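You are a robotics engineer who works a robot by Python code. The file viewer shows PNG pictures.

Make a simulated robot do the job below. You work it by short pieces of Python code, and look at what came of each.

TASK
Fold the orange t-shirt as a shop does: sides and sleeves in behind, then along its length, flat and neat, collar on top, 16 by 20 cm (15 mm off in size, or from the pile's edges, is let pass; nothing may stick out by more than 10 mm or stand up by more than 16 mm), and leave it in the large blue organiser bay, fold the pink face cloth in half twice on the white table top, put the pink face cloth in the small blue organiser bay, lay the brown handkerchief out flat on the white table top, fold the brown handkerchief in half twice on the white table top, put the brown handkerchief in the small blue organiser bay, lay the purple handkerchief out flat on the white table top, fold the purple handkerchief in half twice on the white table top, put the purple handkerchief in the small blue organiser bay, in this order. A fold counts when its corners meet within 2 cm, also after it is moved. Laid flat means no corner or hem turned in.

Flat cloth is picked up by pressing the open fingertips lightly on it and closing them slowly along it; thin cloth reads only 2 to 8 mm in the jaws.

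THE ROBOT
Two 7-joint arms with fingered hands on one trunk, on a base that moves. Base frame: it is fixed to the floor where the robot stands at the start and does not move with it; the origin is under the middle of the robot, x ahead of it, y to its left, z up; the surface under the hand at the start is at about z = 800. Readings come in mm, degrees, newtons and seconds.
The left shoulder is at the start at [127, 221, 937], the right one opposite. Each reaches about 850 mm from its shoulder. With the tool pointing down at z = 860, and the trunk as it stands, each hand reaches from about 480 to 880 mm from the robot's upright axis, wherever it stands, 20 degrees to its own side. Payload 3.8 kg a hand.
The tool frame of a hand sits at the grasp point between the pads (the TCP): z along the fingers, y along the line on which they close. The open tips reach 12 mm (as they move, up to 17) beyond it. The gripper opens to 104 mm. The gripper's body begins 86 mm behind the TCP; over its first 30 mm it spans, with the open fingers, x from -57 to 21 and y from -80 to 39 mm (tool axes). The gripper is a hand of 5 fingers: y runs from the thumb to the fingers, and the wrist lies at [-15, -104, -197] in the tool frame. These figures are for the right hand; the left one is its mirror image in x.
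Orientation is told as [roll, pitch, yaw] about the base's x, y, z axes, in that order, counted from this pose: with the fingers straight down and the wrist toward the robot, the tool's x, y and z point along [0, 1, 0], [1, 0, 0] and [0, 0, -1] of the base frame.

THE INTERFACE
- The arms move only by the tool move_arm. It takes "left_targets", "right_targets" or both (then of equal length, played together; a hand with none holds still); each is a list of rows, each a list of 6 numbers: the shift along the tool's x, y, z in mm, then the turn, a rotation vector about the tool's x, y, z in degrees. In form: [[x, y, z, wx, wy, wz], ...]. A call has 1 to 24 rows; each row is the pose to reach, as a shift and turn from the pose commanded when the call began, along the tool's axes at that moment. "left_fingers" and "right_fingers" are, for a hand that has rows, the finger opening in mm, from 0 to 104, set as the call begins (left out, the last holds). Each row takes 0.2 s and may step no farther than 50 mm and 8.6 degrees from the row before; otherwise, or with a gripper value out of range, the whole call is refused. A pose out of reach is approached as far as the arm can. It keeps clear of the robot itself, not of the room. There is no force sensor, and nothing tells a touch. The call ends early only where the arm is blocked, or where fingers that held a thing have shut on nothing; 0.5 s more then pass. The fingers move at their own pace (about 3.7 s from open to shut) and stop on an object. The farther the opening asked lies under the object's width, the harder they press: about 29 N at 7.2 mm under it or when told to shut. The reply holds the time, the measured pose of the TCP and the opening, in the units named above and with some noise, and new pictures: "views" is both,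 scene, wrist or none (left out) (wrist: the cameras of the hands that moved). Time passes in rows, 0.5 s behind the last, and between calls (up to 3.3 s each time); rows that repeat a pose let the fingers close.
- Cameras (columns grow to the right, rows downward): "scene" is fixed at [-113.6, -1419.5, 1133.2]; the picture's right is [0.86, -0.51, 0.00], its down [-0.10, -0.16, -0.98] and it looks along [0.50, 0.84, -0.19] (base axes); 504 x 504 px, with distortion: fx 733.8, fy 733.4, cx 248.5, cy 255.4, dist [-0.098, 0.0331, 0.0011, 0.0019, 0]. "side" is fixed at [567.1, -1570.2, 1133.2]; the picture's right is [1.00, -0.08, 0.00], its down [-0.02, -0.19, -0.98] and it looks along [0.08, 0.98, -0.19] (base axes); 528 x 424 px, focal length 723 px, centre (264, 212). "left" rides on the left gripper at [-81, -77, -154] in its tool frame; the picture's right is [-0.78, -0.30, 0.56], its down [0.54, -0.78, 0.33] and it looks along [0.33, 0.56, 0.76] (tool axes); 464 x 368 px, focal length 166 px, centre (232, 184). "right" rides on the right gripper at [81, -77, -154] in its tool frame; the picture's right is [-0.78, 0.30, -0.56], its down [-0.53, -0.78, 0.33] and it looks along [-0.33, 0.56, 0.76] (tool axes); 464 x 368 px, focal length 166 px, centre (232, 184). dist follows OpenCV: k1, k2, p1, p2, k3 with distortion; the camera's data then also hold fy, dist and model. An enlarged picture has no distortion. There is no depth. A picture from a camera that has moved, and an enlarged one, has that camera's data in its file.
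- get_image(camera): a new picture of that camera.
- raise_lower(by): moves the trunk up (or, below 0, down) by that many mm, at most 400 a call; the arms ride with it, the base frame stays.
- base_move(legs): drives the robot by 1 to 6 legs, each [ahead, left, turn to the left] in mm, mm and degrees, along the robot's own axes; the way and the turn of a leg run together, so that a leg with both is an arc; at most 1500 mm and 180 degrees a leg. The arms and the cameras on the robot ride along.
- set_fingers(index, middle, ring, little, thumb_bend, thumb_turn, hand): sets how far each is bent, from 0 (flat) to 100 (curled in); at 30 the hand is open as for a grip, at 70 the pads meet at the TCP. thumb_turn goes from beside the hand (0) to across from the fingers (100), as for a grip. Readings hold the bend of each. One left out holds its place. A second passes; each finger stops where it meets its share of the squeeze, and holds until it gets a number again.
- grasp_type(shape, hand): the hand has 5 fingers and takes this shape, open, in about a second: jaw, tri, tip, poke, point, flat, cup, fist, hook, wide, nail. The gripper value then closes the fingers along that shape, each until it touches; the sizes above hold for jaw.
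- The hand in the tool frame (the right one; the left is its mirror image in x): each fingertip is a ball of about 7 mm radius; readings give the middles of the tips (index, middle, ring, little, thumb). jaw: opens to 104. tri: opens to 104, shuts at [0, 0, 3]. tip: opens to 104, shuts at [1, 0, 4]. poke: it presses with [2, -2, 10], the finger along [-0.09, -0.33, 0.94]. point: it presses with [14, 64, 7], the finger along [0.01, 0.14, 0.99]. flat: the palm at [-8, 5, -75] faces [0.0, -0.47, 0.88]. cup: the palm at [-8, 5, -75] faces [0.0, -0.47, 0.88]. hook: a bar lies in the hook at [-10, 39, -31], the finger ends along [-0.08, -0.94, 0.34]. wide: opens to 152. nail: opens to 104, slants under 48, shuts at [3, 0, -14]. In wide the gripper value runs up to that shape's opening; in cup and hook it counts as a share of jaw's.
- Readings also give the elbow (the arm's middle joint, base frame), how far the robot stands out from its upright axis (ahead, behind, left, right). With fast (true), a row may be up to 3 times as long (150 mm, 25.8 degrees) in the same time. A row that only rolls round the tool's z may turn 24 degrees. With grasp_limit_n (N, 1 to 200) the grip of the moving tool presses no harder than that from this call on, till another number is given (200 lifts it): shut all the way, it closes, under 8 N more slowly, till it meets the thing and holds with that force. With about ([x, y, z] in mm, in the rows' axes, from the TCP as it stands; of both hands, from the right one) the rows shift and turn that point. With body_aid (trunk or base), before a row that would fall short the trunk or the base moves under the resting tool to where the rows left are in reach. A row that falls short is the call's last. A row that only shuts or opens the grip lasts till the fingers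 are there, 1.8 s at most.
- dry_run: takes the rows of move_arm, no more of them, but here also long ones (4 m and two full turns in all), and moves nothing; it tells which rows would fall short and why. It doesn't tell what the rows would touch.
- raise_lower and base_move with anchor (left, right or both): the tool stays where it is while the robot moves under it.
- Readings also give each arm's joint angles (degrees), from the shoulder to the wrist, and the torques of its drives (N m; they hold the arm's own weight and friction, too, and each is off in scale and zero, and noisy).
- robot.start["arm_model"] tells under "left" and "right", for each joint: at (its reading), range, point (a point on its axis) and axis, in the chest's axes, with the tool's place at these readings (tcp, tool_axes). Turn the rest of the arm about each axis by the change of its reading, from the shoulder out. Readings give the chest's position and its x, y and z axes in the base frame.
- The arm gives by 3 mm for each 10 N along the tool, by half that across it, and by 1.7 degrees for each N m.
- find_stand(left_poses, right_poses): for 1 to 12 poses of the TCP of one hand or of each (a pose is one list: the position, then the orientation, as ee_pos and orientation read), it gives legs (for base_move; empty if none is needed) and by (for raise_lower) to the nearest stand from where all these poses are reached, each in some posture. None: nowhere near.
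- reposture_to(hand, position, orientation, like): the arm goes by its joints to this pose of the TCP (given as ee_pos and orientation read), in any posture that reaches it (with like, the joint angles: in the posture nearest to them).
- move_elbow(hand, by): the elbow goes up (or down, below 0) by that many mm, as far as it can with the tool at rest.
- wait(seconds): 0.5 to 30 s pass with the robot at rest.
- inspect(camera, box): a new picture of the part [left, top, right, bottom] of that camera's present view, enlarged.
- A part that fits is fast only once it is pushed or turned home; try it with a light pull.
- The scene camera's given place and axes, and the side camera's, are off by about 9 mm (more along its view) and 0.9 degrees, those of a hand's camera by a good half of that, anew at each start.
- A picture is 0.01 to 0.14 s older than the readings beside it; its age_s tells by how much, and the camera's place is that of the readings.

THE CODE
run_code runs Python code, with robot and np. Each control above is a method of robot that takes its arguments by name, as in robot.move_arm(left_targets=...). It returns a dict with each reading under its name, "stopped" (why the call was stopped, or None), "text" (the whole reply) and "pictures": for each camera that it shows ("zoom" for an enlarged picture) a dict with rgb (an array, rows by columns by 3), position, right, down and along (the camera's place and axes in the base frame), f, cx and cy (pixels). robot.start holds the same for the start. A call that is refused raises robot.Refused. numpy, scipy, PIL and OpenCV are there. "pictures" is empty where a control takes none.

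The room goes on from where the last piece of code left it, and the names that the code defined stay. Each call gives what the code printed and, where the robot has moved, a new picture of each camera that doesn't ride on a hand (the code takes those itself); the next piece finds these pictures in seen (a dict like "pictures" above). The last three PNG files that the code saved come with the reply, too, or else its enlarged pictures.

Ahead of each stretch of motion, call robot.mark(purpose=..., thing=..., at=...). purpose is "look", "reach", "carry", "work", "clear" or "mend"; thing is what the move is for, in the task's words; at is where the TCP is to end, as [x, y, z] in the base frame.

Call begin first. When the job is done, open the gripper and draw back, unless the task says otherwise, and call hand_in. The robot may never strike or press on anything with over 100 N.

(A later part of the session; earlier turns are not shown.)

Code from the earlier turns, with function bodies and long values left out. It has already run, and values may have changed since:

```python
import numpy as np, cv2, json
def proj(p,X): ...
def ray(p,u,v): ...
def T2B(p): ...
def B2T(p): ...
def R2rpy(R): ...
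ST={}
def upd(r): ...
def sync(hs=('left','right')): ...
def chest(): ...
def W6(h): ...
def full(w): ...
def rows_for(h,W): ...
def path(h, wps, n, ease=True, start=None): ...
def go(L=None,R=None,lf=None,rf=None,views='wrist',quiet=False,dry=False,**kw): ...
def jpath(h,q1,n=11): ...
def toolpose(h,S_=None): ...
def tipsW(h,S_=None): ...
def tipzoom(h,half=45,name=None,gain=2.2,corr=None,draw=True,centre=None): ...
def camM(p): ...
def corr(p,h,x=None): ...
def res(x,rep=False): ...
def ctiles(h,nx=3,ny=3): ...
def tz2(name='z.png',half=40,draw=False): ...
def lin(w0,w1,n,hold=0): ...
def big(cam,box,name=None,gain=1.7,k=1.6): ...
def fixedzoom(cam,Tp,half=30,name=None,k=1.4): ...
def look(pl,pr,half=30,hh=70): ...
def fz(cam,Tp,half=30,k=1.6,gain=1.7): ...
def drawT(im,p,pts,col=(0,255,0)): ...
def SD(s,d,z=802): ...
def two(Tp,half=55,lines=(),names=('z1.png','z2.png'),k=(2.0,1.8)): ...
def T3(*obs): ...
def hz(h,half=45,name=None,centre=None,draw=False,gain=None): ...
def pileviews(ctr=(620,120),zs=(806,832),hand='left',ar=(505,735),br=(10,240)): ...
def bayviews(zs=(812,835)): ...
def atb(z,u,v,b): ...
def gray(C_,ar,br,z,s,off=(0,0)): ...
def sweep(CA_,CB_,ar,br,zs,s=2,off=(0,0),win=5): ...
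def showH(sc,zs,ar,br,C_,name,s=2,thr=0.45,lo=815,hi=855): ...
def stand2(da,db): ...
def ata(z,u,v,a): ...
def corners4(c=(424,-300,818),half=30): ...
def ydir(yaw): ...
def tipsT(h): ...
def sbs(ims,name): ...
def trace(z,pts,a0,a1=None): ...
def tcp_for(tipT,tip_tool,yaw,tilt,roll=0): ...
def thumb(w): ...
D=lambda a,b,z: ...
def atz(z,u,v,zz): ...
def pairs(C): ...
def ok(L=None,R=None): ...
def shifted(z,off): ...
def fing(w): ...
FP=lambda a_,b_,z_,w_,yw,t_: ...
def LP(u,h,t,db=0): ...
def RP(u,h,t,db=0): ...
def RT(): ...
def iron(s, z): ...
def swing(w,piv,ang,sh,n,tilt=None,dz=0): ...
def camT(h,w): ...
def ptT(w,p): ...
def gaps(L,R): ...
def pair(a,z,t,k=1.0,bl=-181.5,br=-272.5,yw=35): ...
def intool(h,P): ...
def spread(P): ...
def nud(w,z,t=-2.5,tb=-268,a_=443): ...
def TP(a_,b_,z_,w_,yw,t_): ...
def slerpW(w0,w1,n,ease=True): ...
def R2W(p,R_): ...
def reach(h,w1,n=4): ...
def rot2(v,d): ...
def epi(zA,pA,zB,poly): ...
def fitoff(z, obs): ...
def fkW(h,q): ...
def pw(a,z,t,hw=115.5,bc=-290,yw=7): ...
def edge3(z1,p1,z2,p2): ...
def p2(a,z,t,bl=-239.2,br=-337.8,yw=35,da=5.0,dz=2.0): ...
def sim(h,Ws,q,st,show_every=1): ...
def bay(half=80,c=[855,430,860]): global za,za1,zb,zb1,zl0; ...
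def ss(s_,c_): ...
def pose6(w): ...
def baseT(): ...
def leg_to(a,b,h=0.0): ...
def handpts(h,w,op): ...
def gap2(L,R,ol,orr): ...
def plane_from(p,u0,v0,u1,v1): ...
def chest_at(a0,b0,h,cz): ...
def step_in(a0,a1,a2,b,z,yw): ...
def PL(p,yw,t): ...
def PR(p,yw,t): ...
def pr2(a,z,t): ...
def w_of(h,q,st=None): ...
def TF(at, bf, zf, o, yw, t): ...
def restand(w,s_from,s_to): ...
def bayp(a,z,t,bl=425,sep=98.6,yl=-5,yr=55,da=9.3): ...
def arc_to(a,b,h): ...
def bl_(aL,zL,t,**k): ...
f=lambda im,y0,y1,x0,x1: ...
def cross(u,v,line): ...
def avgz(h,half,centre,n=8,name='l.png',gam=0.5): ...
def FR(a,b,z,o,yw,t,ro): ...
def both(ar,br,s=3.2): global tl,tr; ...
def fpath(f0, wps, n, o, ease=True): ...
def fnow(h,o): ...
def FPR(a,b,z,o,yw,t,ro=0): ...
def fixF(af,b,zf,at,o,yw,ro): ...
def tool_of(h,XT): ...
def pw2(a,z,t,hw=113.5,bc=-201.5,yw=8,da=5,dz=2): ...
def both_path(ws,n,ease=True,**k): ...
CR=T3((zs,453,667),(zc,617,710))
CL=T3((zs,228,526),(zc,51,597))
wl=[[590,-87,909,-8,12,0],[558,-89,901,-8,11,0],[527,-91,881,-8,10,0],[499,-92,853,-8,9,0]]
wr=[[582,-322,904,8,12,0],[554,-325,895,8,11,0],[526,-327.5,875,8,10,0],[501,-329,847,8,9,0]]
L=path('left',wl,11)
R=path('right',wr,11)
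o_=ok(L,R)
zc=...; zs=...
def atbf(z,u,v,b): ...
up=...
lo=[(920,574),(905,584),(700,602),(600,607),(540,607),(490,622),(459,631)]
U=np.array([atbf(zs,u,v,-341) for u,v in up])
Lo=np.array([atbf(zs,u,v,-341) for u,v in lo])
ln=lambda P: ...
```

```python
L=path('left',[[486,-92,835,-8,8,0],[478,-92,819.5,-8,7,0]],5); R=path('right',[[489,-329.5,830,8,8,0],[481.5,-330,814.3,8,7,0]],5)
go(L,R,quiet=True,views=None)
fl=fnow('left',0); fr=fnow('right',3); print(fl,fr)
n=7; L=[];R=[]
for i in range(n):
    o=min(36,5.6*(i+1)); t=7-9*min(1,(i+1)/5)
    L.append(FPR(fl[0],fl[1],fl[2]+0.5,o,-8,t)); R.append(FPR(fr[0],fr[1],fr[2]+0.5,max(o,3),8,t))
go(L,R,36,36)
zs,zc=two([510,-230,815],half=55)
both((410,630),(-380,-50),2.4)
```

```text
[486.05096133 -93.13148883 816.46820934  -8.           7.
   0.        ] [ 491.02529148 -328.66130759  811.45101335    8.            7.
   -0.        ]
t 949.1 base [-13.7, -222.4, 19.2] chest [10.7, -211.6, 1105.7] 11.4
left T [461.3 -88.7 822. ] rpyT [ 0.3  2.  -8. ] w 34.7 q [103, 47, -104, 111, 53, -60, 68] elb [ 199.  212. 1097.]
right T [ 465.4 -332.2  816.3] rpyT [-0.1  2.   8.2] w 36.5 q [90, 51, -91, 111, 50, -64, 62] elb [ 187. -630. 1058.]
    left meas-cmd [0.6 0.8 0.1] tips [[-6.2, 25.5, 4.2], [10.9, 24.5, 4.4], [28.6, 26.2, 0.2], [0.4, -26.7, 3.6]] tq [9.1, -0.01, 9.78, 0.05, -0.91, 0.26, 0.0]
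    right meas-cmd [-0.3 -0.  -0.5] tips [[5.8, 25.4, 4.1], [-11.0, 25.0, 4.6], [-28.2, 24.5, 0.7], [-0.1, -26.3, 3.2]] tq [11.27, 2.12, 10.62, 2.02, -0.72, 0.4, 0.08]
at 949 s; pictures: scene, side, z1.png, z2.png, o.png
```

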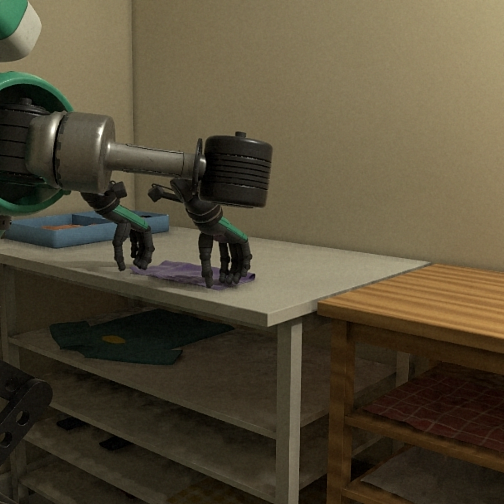

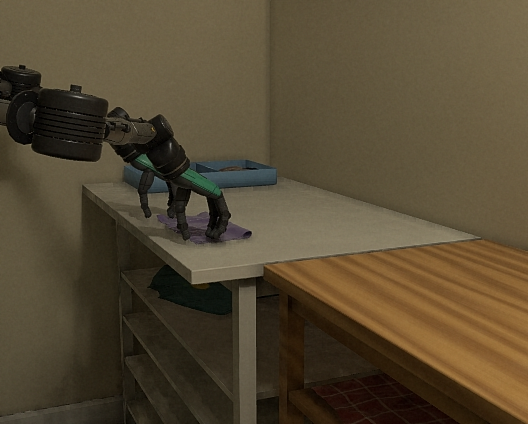

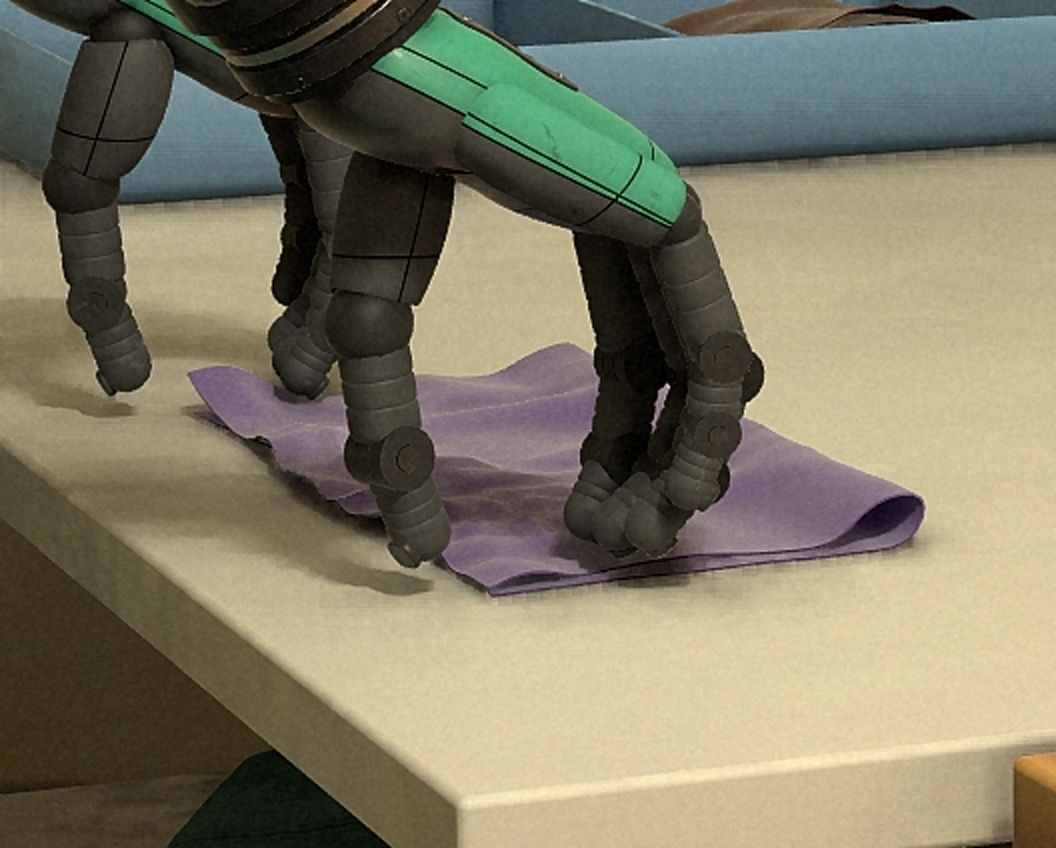

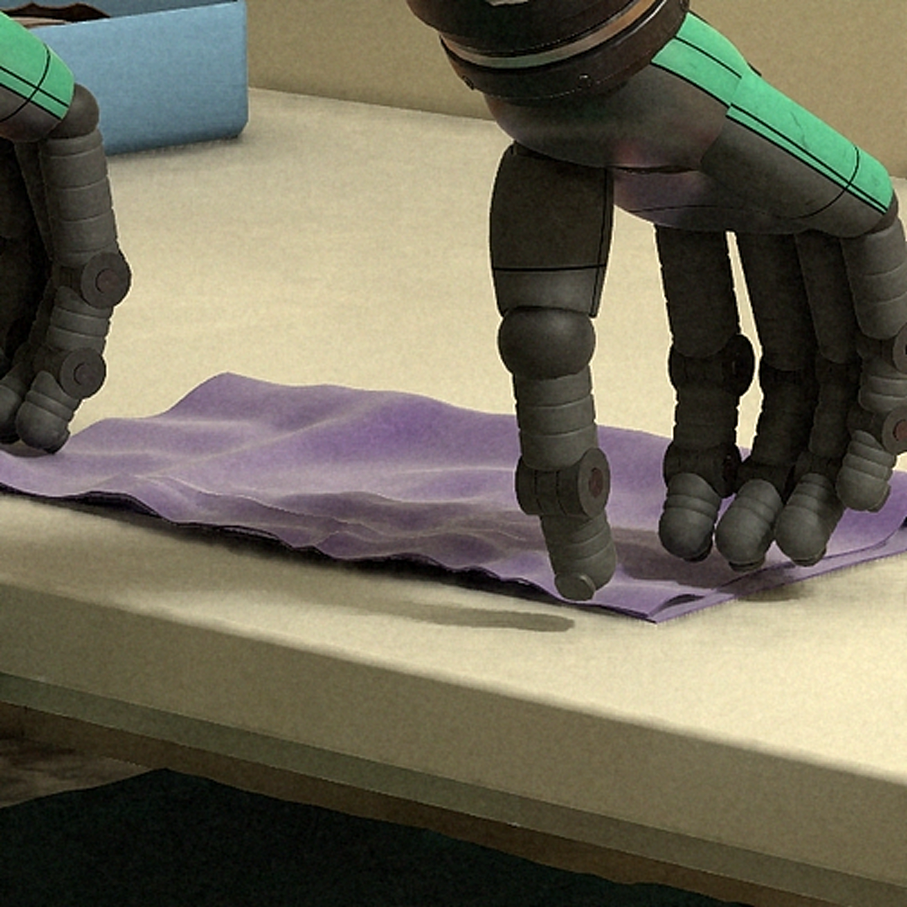

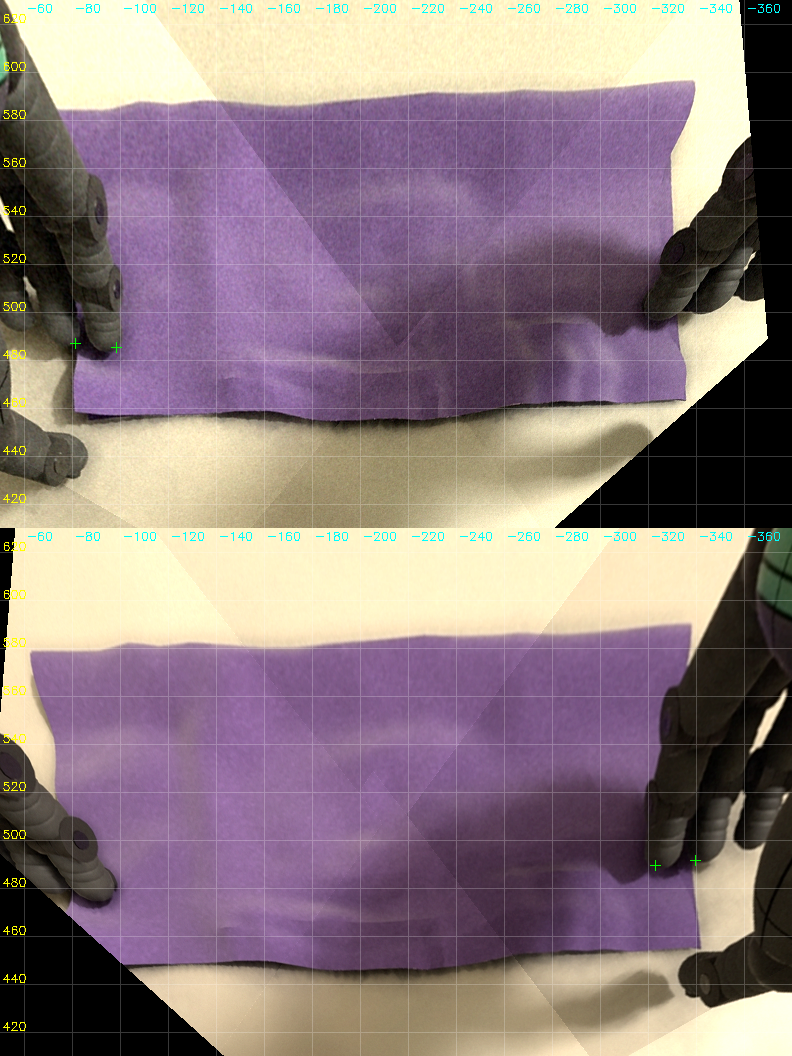

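```python
L0=W6('left'); R0_=W6('right')
Rp=[498,-211,808.2,88,1.1,0]
R=path('right',[[467,-330,838,12,-1,0],[485,-275,858,48,0,0],[497,-216,842,84,1.1,0],[498,-211,822,88,1.1,0],Rp],17)
L=path('left',[[459,-84,845,-9,0,0],[440,-25,880,-22,8,0],[430,-5,890,-28,14,0]],17)
print(ok(L,R),gap2(L,R,60,100))
q=sim('right',R,np.array(ST['right_joint angles'],float),stand2(0,0),4)
S=swing(np.array(Rp,float),(516.5,-210.5),-98,(22,7),18)
q=sim('right',S,q,stand2(0,0),3); print(gap2([L[-1]]*18,S,60,100))
q=sim('left',L,np.array(ST['left_joint angles'],float),stand2(0,0),4)
print(robot.start['arm_model']['right']['range'] if 'range' in robot.start['arm_model']['right'] else [j['range'] for j in robot.start['arm_model']['right']['joints']])
```

```text
(True, 'every row is in reach\nleft fingertips at the last pose, as now bent (base frame): [[433.0, 125.0, 892.0], [435.0, 142.0, 892.0], [438.0, 159.0, 896.0], [439.0, ') [105, 109, 114, 120, 128, 138, 151, 149, 142, 134, 127, 122, 118, 117, 119, 123, 129]
[ 466. -332.  827.   10.   -1.    0.] err 0 0 [ 91.  51. -90. 111.  51. -64.  60.] elb [ 185. -633. 1062.] wr [ 371. -363. 1027.]
[ 473. -313.  851.   25.   -0.    0.] err 0 0 [ 94.  51. -89. 108.  61. -57.  40.] elb [ 188. -632. 1071.] wr [ 387. -370. 1049.]
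[ 487. -267.  858.   53.    0.    0.] err 0 0 [ 94.  43. -87.  96.  85. -51.  -1.] elb [ 213. -602. 1069.] wr [ 436. -360. 1055.]
[ 496. -223.  847.   79.    1.    0.] err 0 0 [ 90.  31. -83.  78. 103. -58. -39.] elb [ 243. -550. 1051.] wr [ 489. -332. 1043.]
[ 498. -211.  808.   88.    1.    0.] err 0 0 [ 86.  25. -82.  69. 107. -61. -54.] elb [ 250. -522. 1030.] wr [ 509. -320. 1003.]
[ 499. -210.  808.   85.    1.    0.] err 0 0 [ 87.  26. -83.  70. 105. -59. -50.] elb [ 249. -526. 1031.] wr [ 504. -319. 1003.]
[ 502. -205.  808.   71.    1.    0.] err 0 0 [ 88.  29. -86.  77.  97. -50. -30.] elb [ 246. -538. 1039.] wr [ 482. -312. 1003.]
[ 509. -198.  808.   53.    1.    0.] err 0 0 [ 92.  30. -93.  84.  81. -44.   3.] elb [ 247. -543. 1054.] wr [ 456. -293. 1003.]
[ 518. -191.  808.   32.    1.    0.] err 0 0 [ 94.  27. -96.  87.  60. -48.  40.] elb [ 253. -530. 1061.] wr [ 434. -262. 1003.]
[ 528. -187.  808.   12.    1.    0.] err 0 0 [ 94.  22. -96.  85.  50. -60.  64.] elb [ 261. -505. 1060.] wr [ 426. -225. 1003.]
[ 537. -185.  808.   -3.    1.    0.] err 0 0 [ 94.  17. -96.  81.  46. -70.  78.] elb [ 267. -477. 1057.] wr [ 428. -195. 1003.]
[ 541. -185.  808.  -10.    1.    0.] err 0 0 [ 94.  14. -96.  78.  46. -74.  84.] elb [ 270. -463. 1056.] wr [ 431. -181. 1003.]
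[128, 128, 129, 130, 133, 137, 142, 145, 147, 143, 126, 111, 97, 85, 75, 68, 64, 61]
[460. -89. 828.  -8.  -2.   0.] err 0 0 [ 103.   47. -104.  111.   53.  -61.   68.] elb [ 196.  214. 1099.] wr [ 365.  -60. 1028.]
[457. -78. 853. -10.   1.   0.] err 0 0 [ 106.   52. -103.  115.   53.  -60.   66.] elb [ 181.  230. 1106.] wr [ 353.  -44. 1048.]
[448. -47. 870. -17.   5.   0.] err 0 0 [ 107.   62. -104.  120.   55.  -53.   55.] elb [ 141.  262. 1108.] wr [ 337.    2. 1058.]
[437. -19. 883. -24.   9.   0.] err 0 0 [ 108.   72. -104.  124.   58.  -44.   43.] elb [  96.  287. 1105.] wr [ 319.   49. 1061.]
[430.  -5. 890. -28.  14.   0.] err 0 0 [ 108.   78. -105.  126.   60.  -36.   34.] elb [  65.  298. 1101.] wr [ 305.   78. 1056.]
[[-66.0, 170.0], [-23.0, 147.0], [-147.0, 147.0], [2.0, 144.0], [-164.0, 164.0], [-115.0, 115.0], [-172.0, 172.0]]
at 949 s; pictures: scene, side
```

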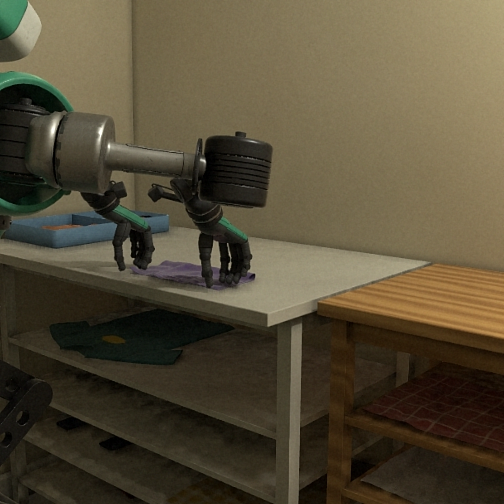

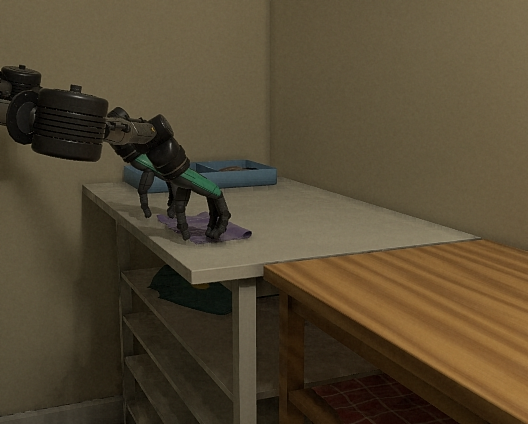

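```python
L=path('left',[[459,-84,848,-9,0,0],[432,-15,882,-22,10,0],[418,12,892,-28,16,0]],17)
o_=ok(L,R); print(o_[0],gap2([L[-1]]*18,S,60,100)[-3:])
robot.mark(purpose='reach',thing='purple handkerchief',at=T2B(Rp[:3]).tolist())
if o_[0]:
    go(L,R,None,100)
    print(np.round(tipsT('right'),1))
    zs,zc=two([515,-210,810],half=50)
    both((410,630),(-380,-50),2.4)
```

```text
True [87, 84, 82]
t 952.9 base [-13.7, -222.4, 19.2] chest [11.1, -211.4, 1104.4] 11.5
left T [418.2  11.9 892.5] rpyT [  0.1 -15.9 -28.1] w 34.7 q [107, 84, -104, 129, 61, -34, 31] elb [  37.  305. 1096.]
right T [ 497.6 -210.9  808.6] rpyT [ 0.2 -0.9 88.2] w 94.6 q [86, 25, -81, 69, 106, -62, -53] elb [ 251. -521. 1028.]
    left meas-cmd [ 0.2 -0.1  0.5] tips [[-6.2, 25.5, 4.2], [10.9, 24.5, 4.4], [28.6, 26.2, 0.2], [0.4, -26.7, 3.6]] tq [5.84, -0.94, 9.51, -0.04, -0.43, 0.58, 0.09]
    right meas-cmd [-0.4  0.1  0.4] tips [[6.2, 56.6, 2.8], [-11.0, 57.0, 3.5], [-27.6, 57.2, -0.8], [-0.3, -58.0, 2.1]] tq [13.73, 1.3, 8.31, 2.63, 0.68, 0.43, 0.12]
[[ 493.1 -154.1  806.7]
 [ 510.3 -154.2  806. ]
 [ 526.9 -154.6  810.2]
 [ 541.3 -159.8  826.6]
 [ 496.  -268.8  805.6]]
at 953 s; pictures: scene, side, z1.png, z2.png, o.png
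```

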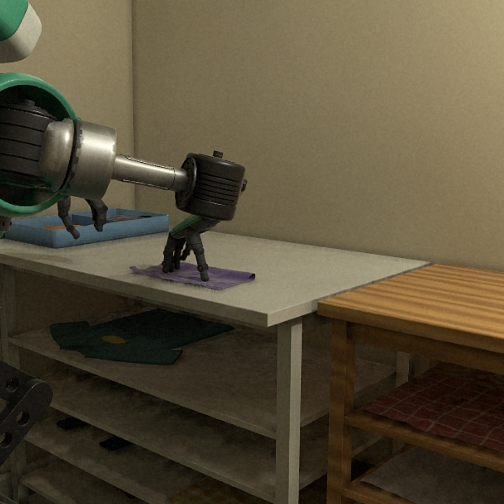

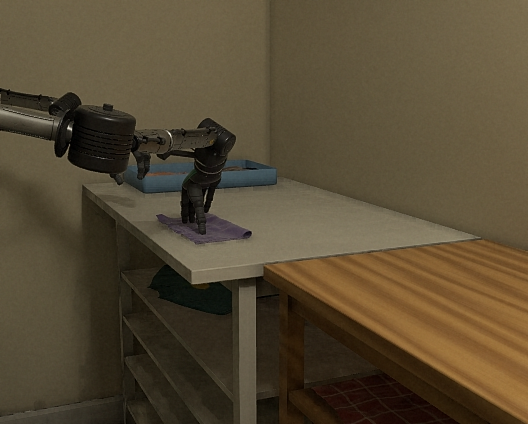

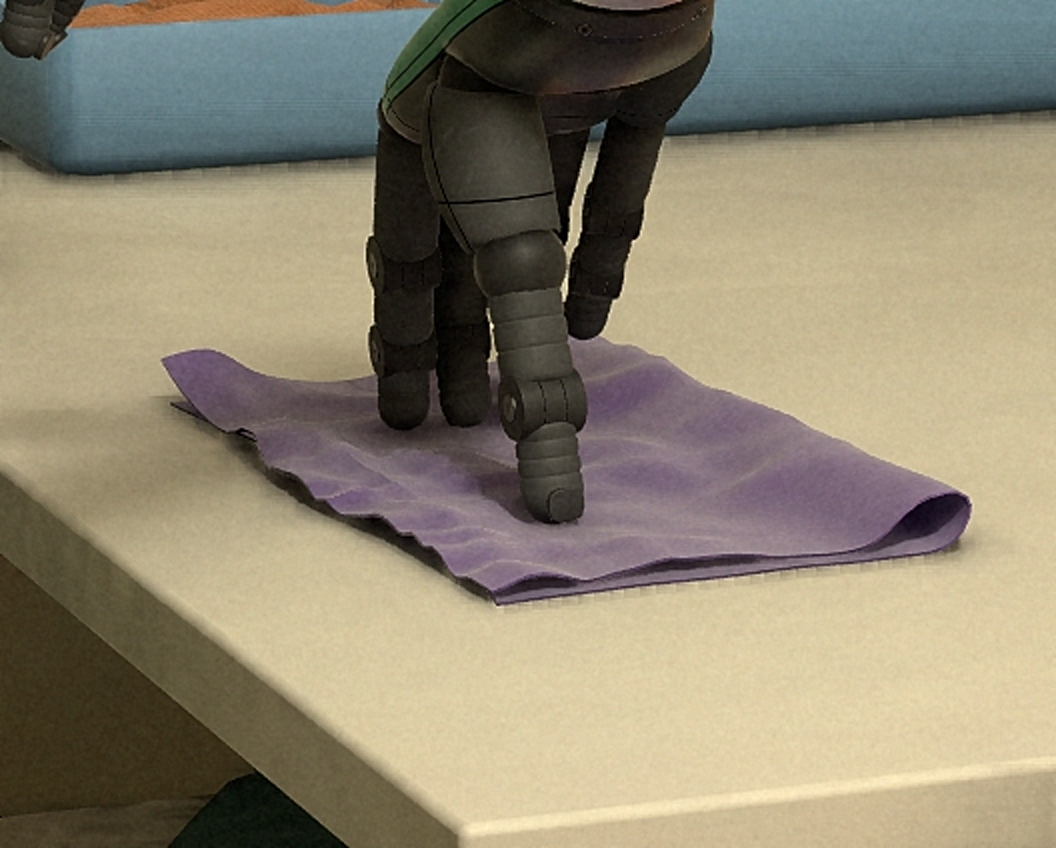

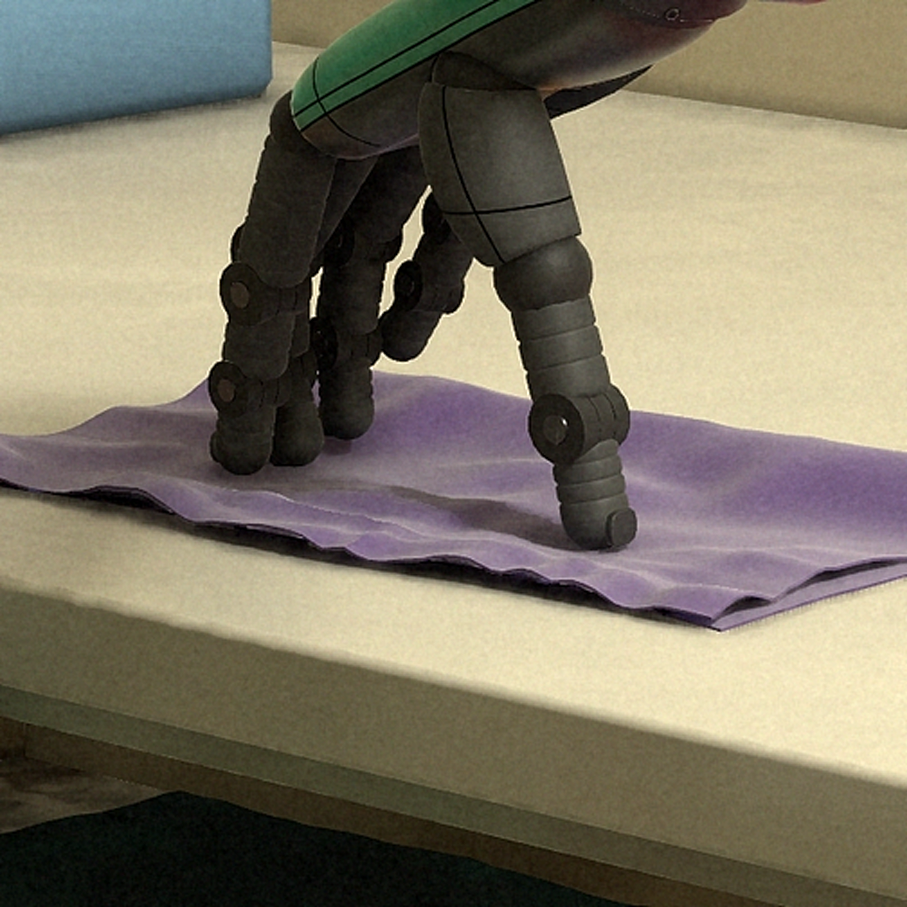

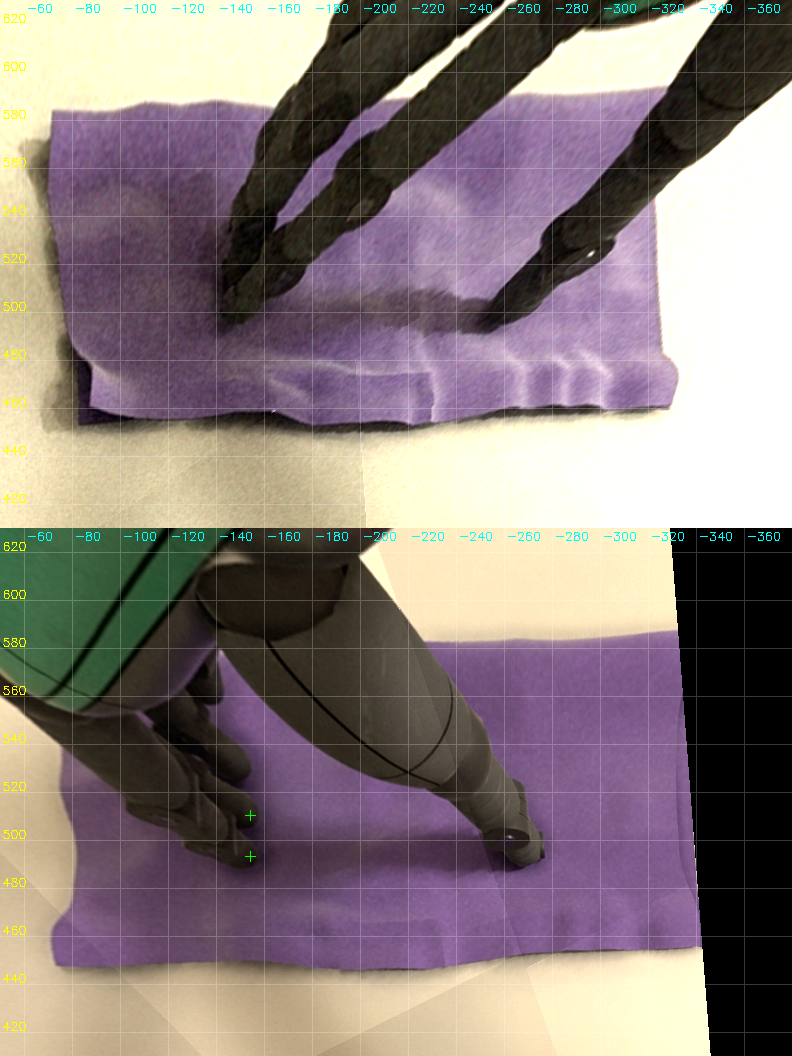

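```python
S1=swing(W6('right'),(516.5,-210.5),-48,(16,3),9,dz=-0.7)
o_=ok(None,S1); print(o_[0])
robot.mark(purpose='work',thing='purple handkerchief',at=T2B(S1[-1][:3]).tolist())
if o_[0]:
    go(None,S1)
    print(np.round(tipsT('right'),1))
    zs,zc=two([530,-210,810],half=58)
    both((380,690),(-370,-50),2.2)
```

```text
True
t 955.2 base [-13.7, -222.4, 19.2] chest [11.1, -211.5, 1104.6] 11.5
right T [ 519.1 -194.1  808. ] rpyT [ 0.3 -1.1 40.2] w 90.1 q [92, 28, -93, 85, 68, -46, 25] elb [ 250. -536. 1053.]
    right meas-cmd [-0.7  0.   0.5] tips [[6.2, 56.6, 2.8], [-11.0, 57.0, 3.5], [-27.6, 57.2, -0.8], [0.4, -53.8, 1.5]] tq [12.76, 1.38, 9.19, 1.59, 0.02, 0.45, 0.21]
[[ 558.3 -152.8  806.3]
 [ 569.8 -165.6  805.5]
 [ 580.6 -178.3  809.8]
 [ 589.1 -191.8  826.9]
 [ 477.8 -228.5  805.5]]
at 958 s; pictures: scene, side, z1.png, z2.png, o.png
```

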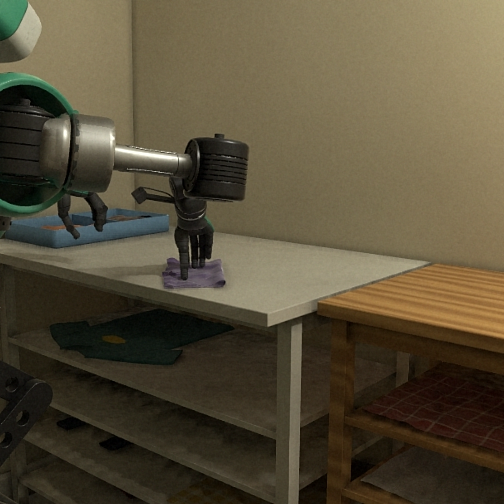

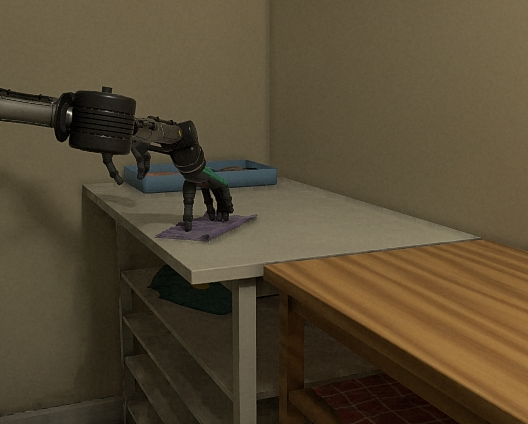

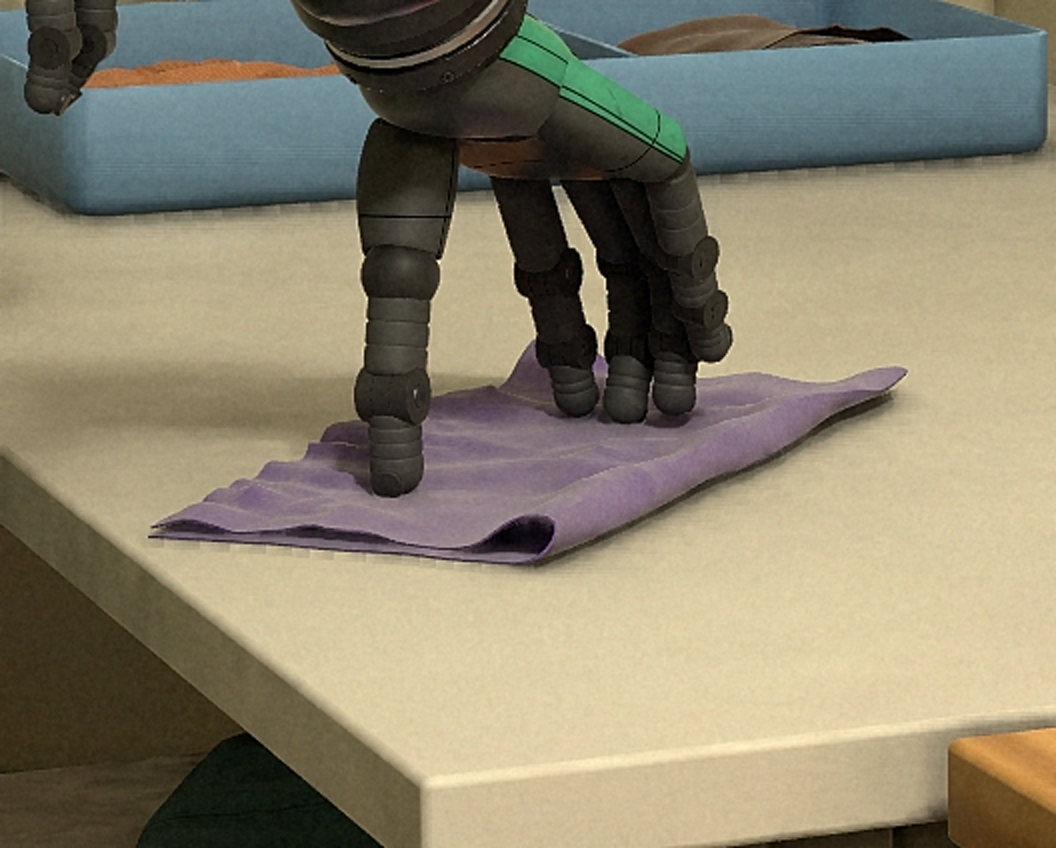

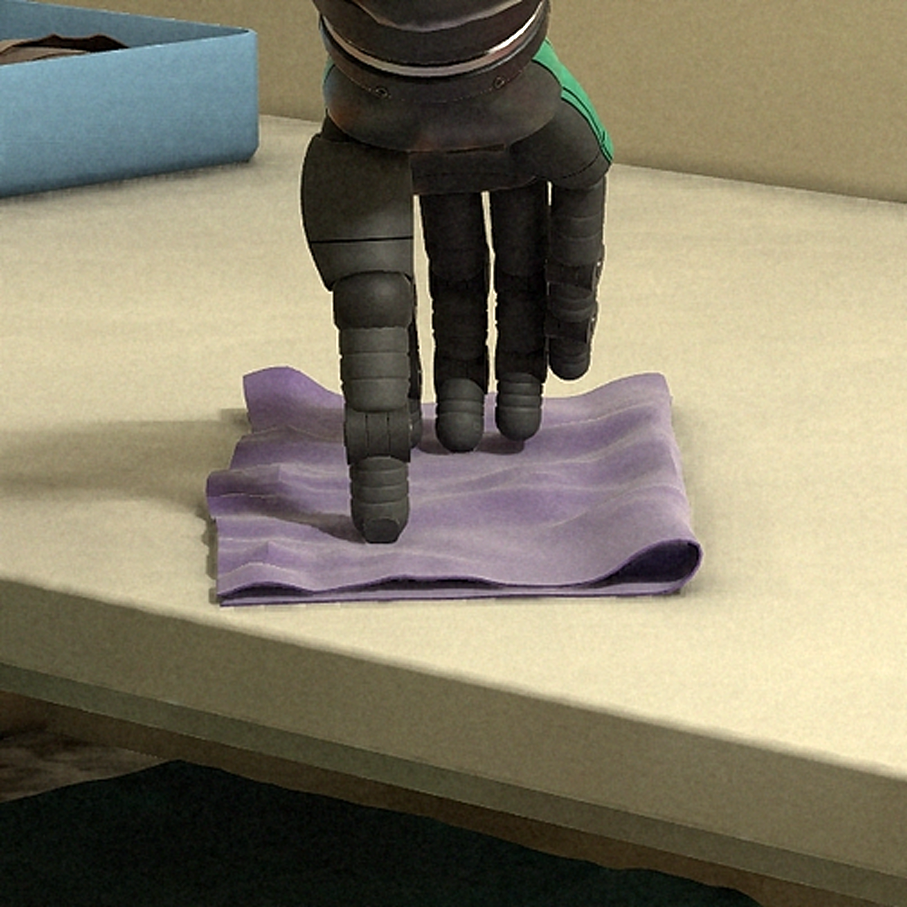

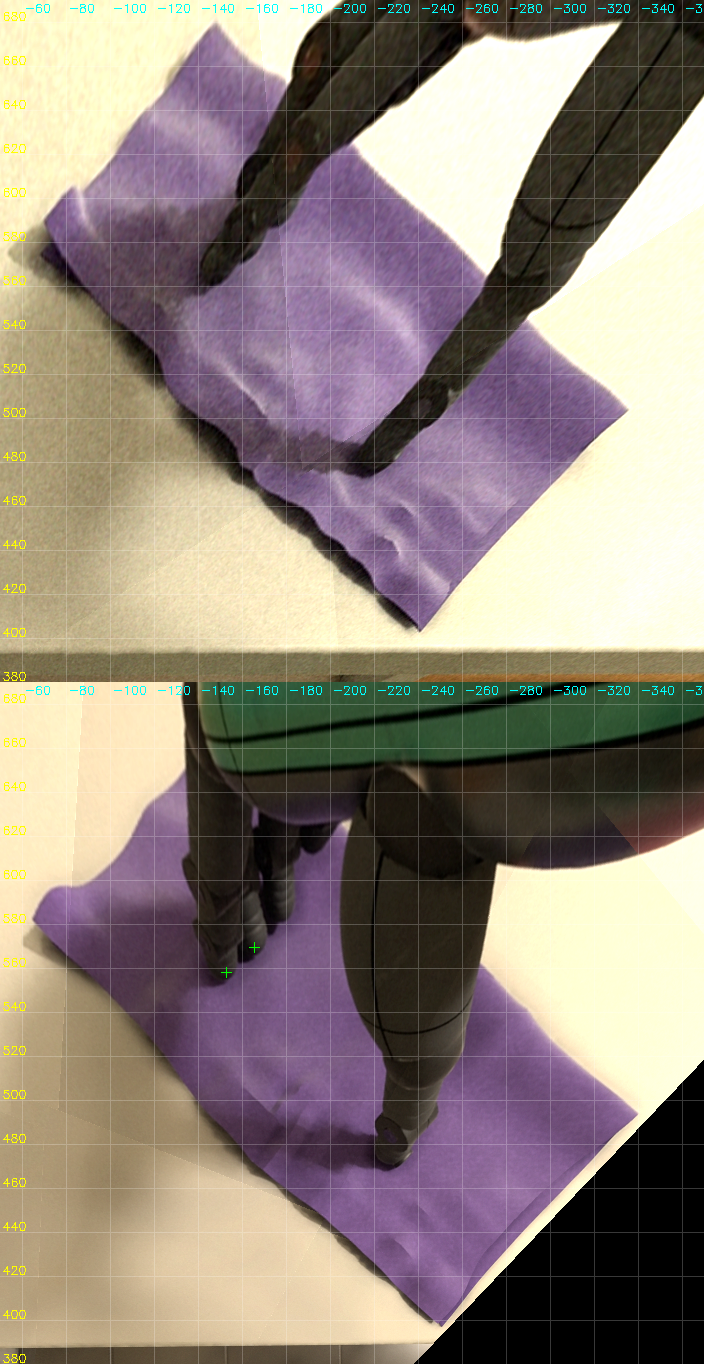

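```python
S2=swing(W6('right'),(534.5,-202),-47,(3,-1),9)
o_=ok(None,S2); print(o_[0],gap2([W6('left')]*9,S2,36,100))
robot.mark(purpose='work',thing='purple handkerchief',at=T2B(S2[-1][:3]).tolist())
if o_[0]:
    go(None,S2)
    print(np.round(tipsT('right'),1))
    zs,zc=two([530,-210,810],half=58)
    both((380,690),(-330,-80),2.2)
```

```text
True [167, 157, 144, 130, 117, 105, 96, 91, 88]
t 962.4 base [-13.7, -222.5, 19.2] chest [10.6, -211.5, 1105.5] 11.4
right T [ 532.5 -187.   807.9] rpyT [ 0.2 -0.9 -6.7] w 89.0 q [92, 16, -93, 81, 44, -74, 81] elb [ 267. -476. 1049.]
    right meas-cmd [-0.7 -0.2  0.4] tips [[6.2, 56.6, 2.8], [-11.1, 56.6, 2.4], [-27.6, 57.2, -0.8], [1.1, -55.4, 2.4]] tq [12.99, 0.39, 8.71, 0.84, -0.56, 0.18, 0.09]
[[ 589.5 -187.4  806. ]
 [ 587.5 -204.6  806.4]
 [ 586.1 -221.1  809.5]
 [ 582.1 -236.5  826.7]
 [ 477.7 -179.4  804.6]]
at 965 s; pictures: scene, side, z1.png, z2.png, o.png
```

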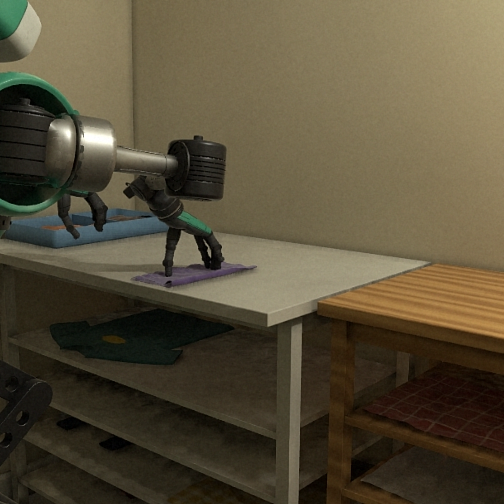

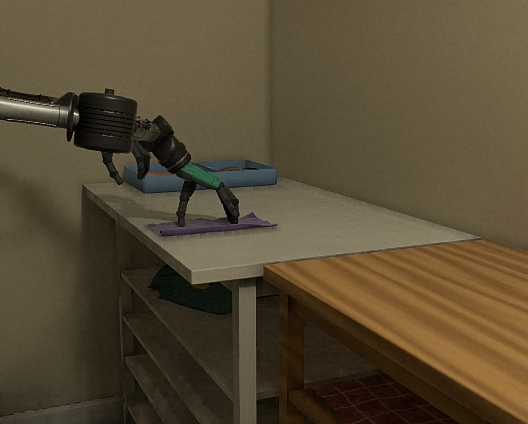

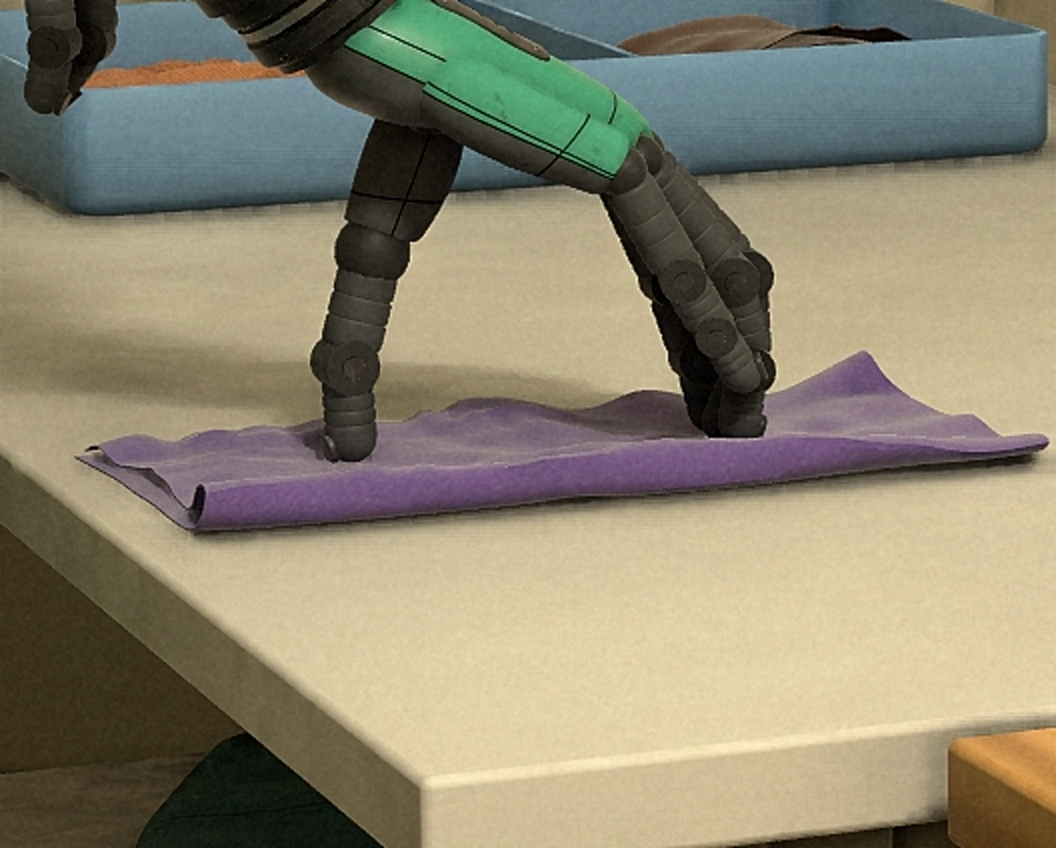

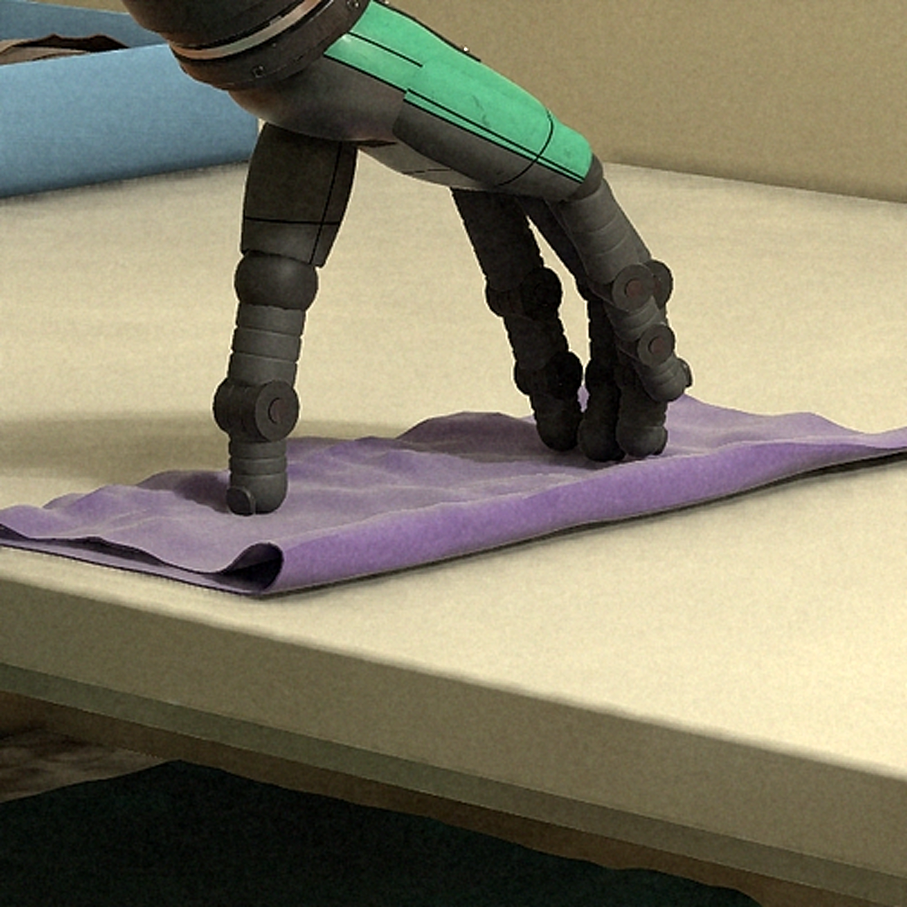

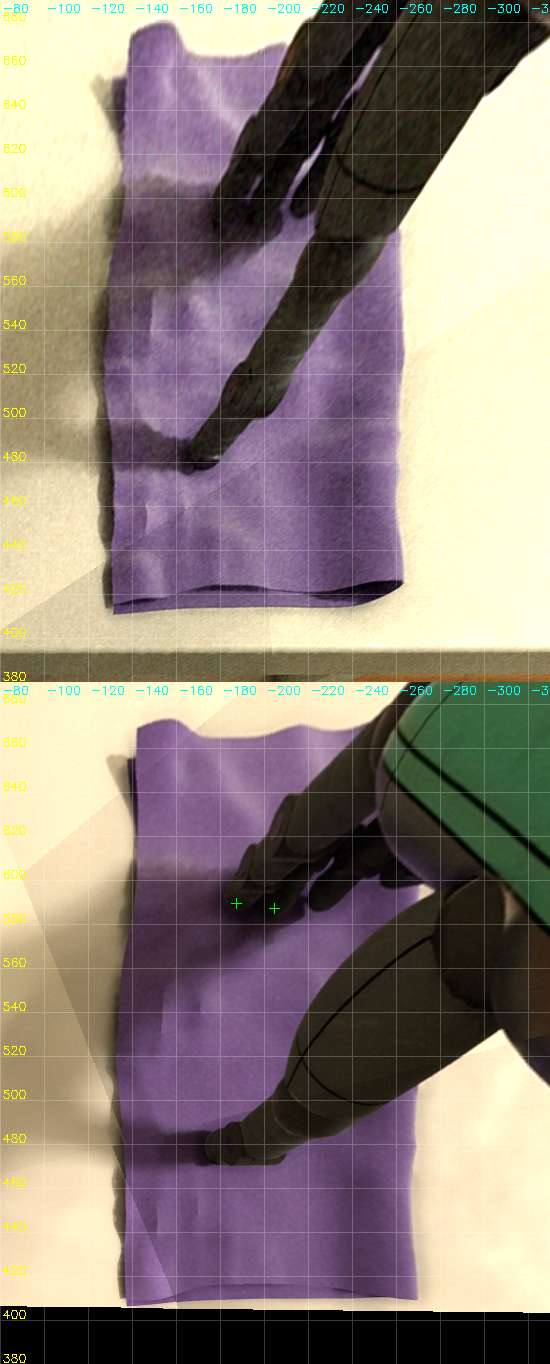

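```python
w=W6('right'); S3=path('right',[w+np.array([-41,0,0,0,0,0])],6)
o_=ok(None,S3); print(o_[0],gap2([W6('left')]*6,S3,36,100))
robot.mark(purpose='work',thing='purple handkerchief',at=T2B(S3[-1][:3]).tolist())
if o_[0]:
    go(None,S3)
    zs,zc=two([400,-200,800],half=28)
    both((340,640),(-330,-80),2.2)
```

```text
True [87, 85, 85, 85, 86, 87]
t 969.0 base [-13.7, -222.4, 19.2] chest [10.8, -211.4, 1105.2] 11.4
right T [ 492.3 -186.5  808.4] rpyT [-0.1 -0.9 -6.8] w 89.3 q [92, 19, -95, 92, 43, -78, 87] elb [ 264. -492. 1050.]
    right meas-cmd [0.1 0.3 0.9] tips [[6.2, 56.6, 2.8], [-10.8, 56.4, 3.7], [-27.6, 57.2, -0.8], [0.8, -52.7, 2.3]] tq [11.87, 1.15, 8.43, 1.15, -0.35, 0.03, 0.04]
at 972 s; pictures: scene, side, z1.png, z2.png, o.png
```

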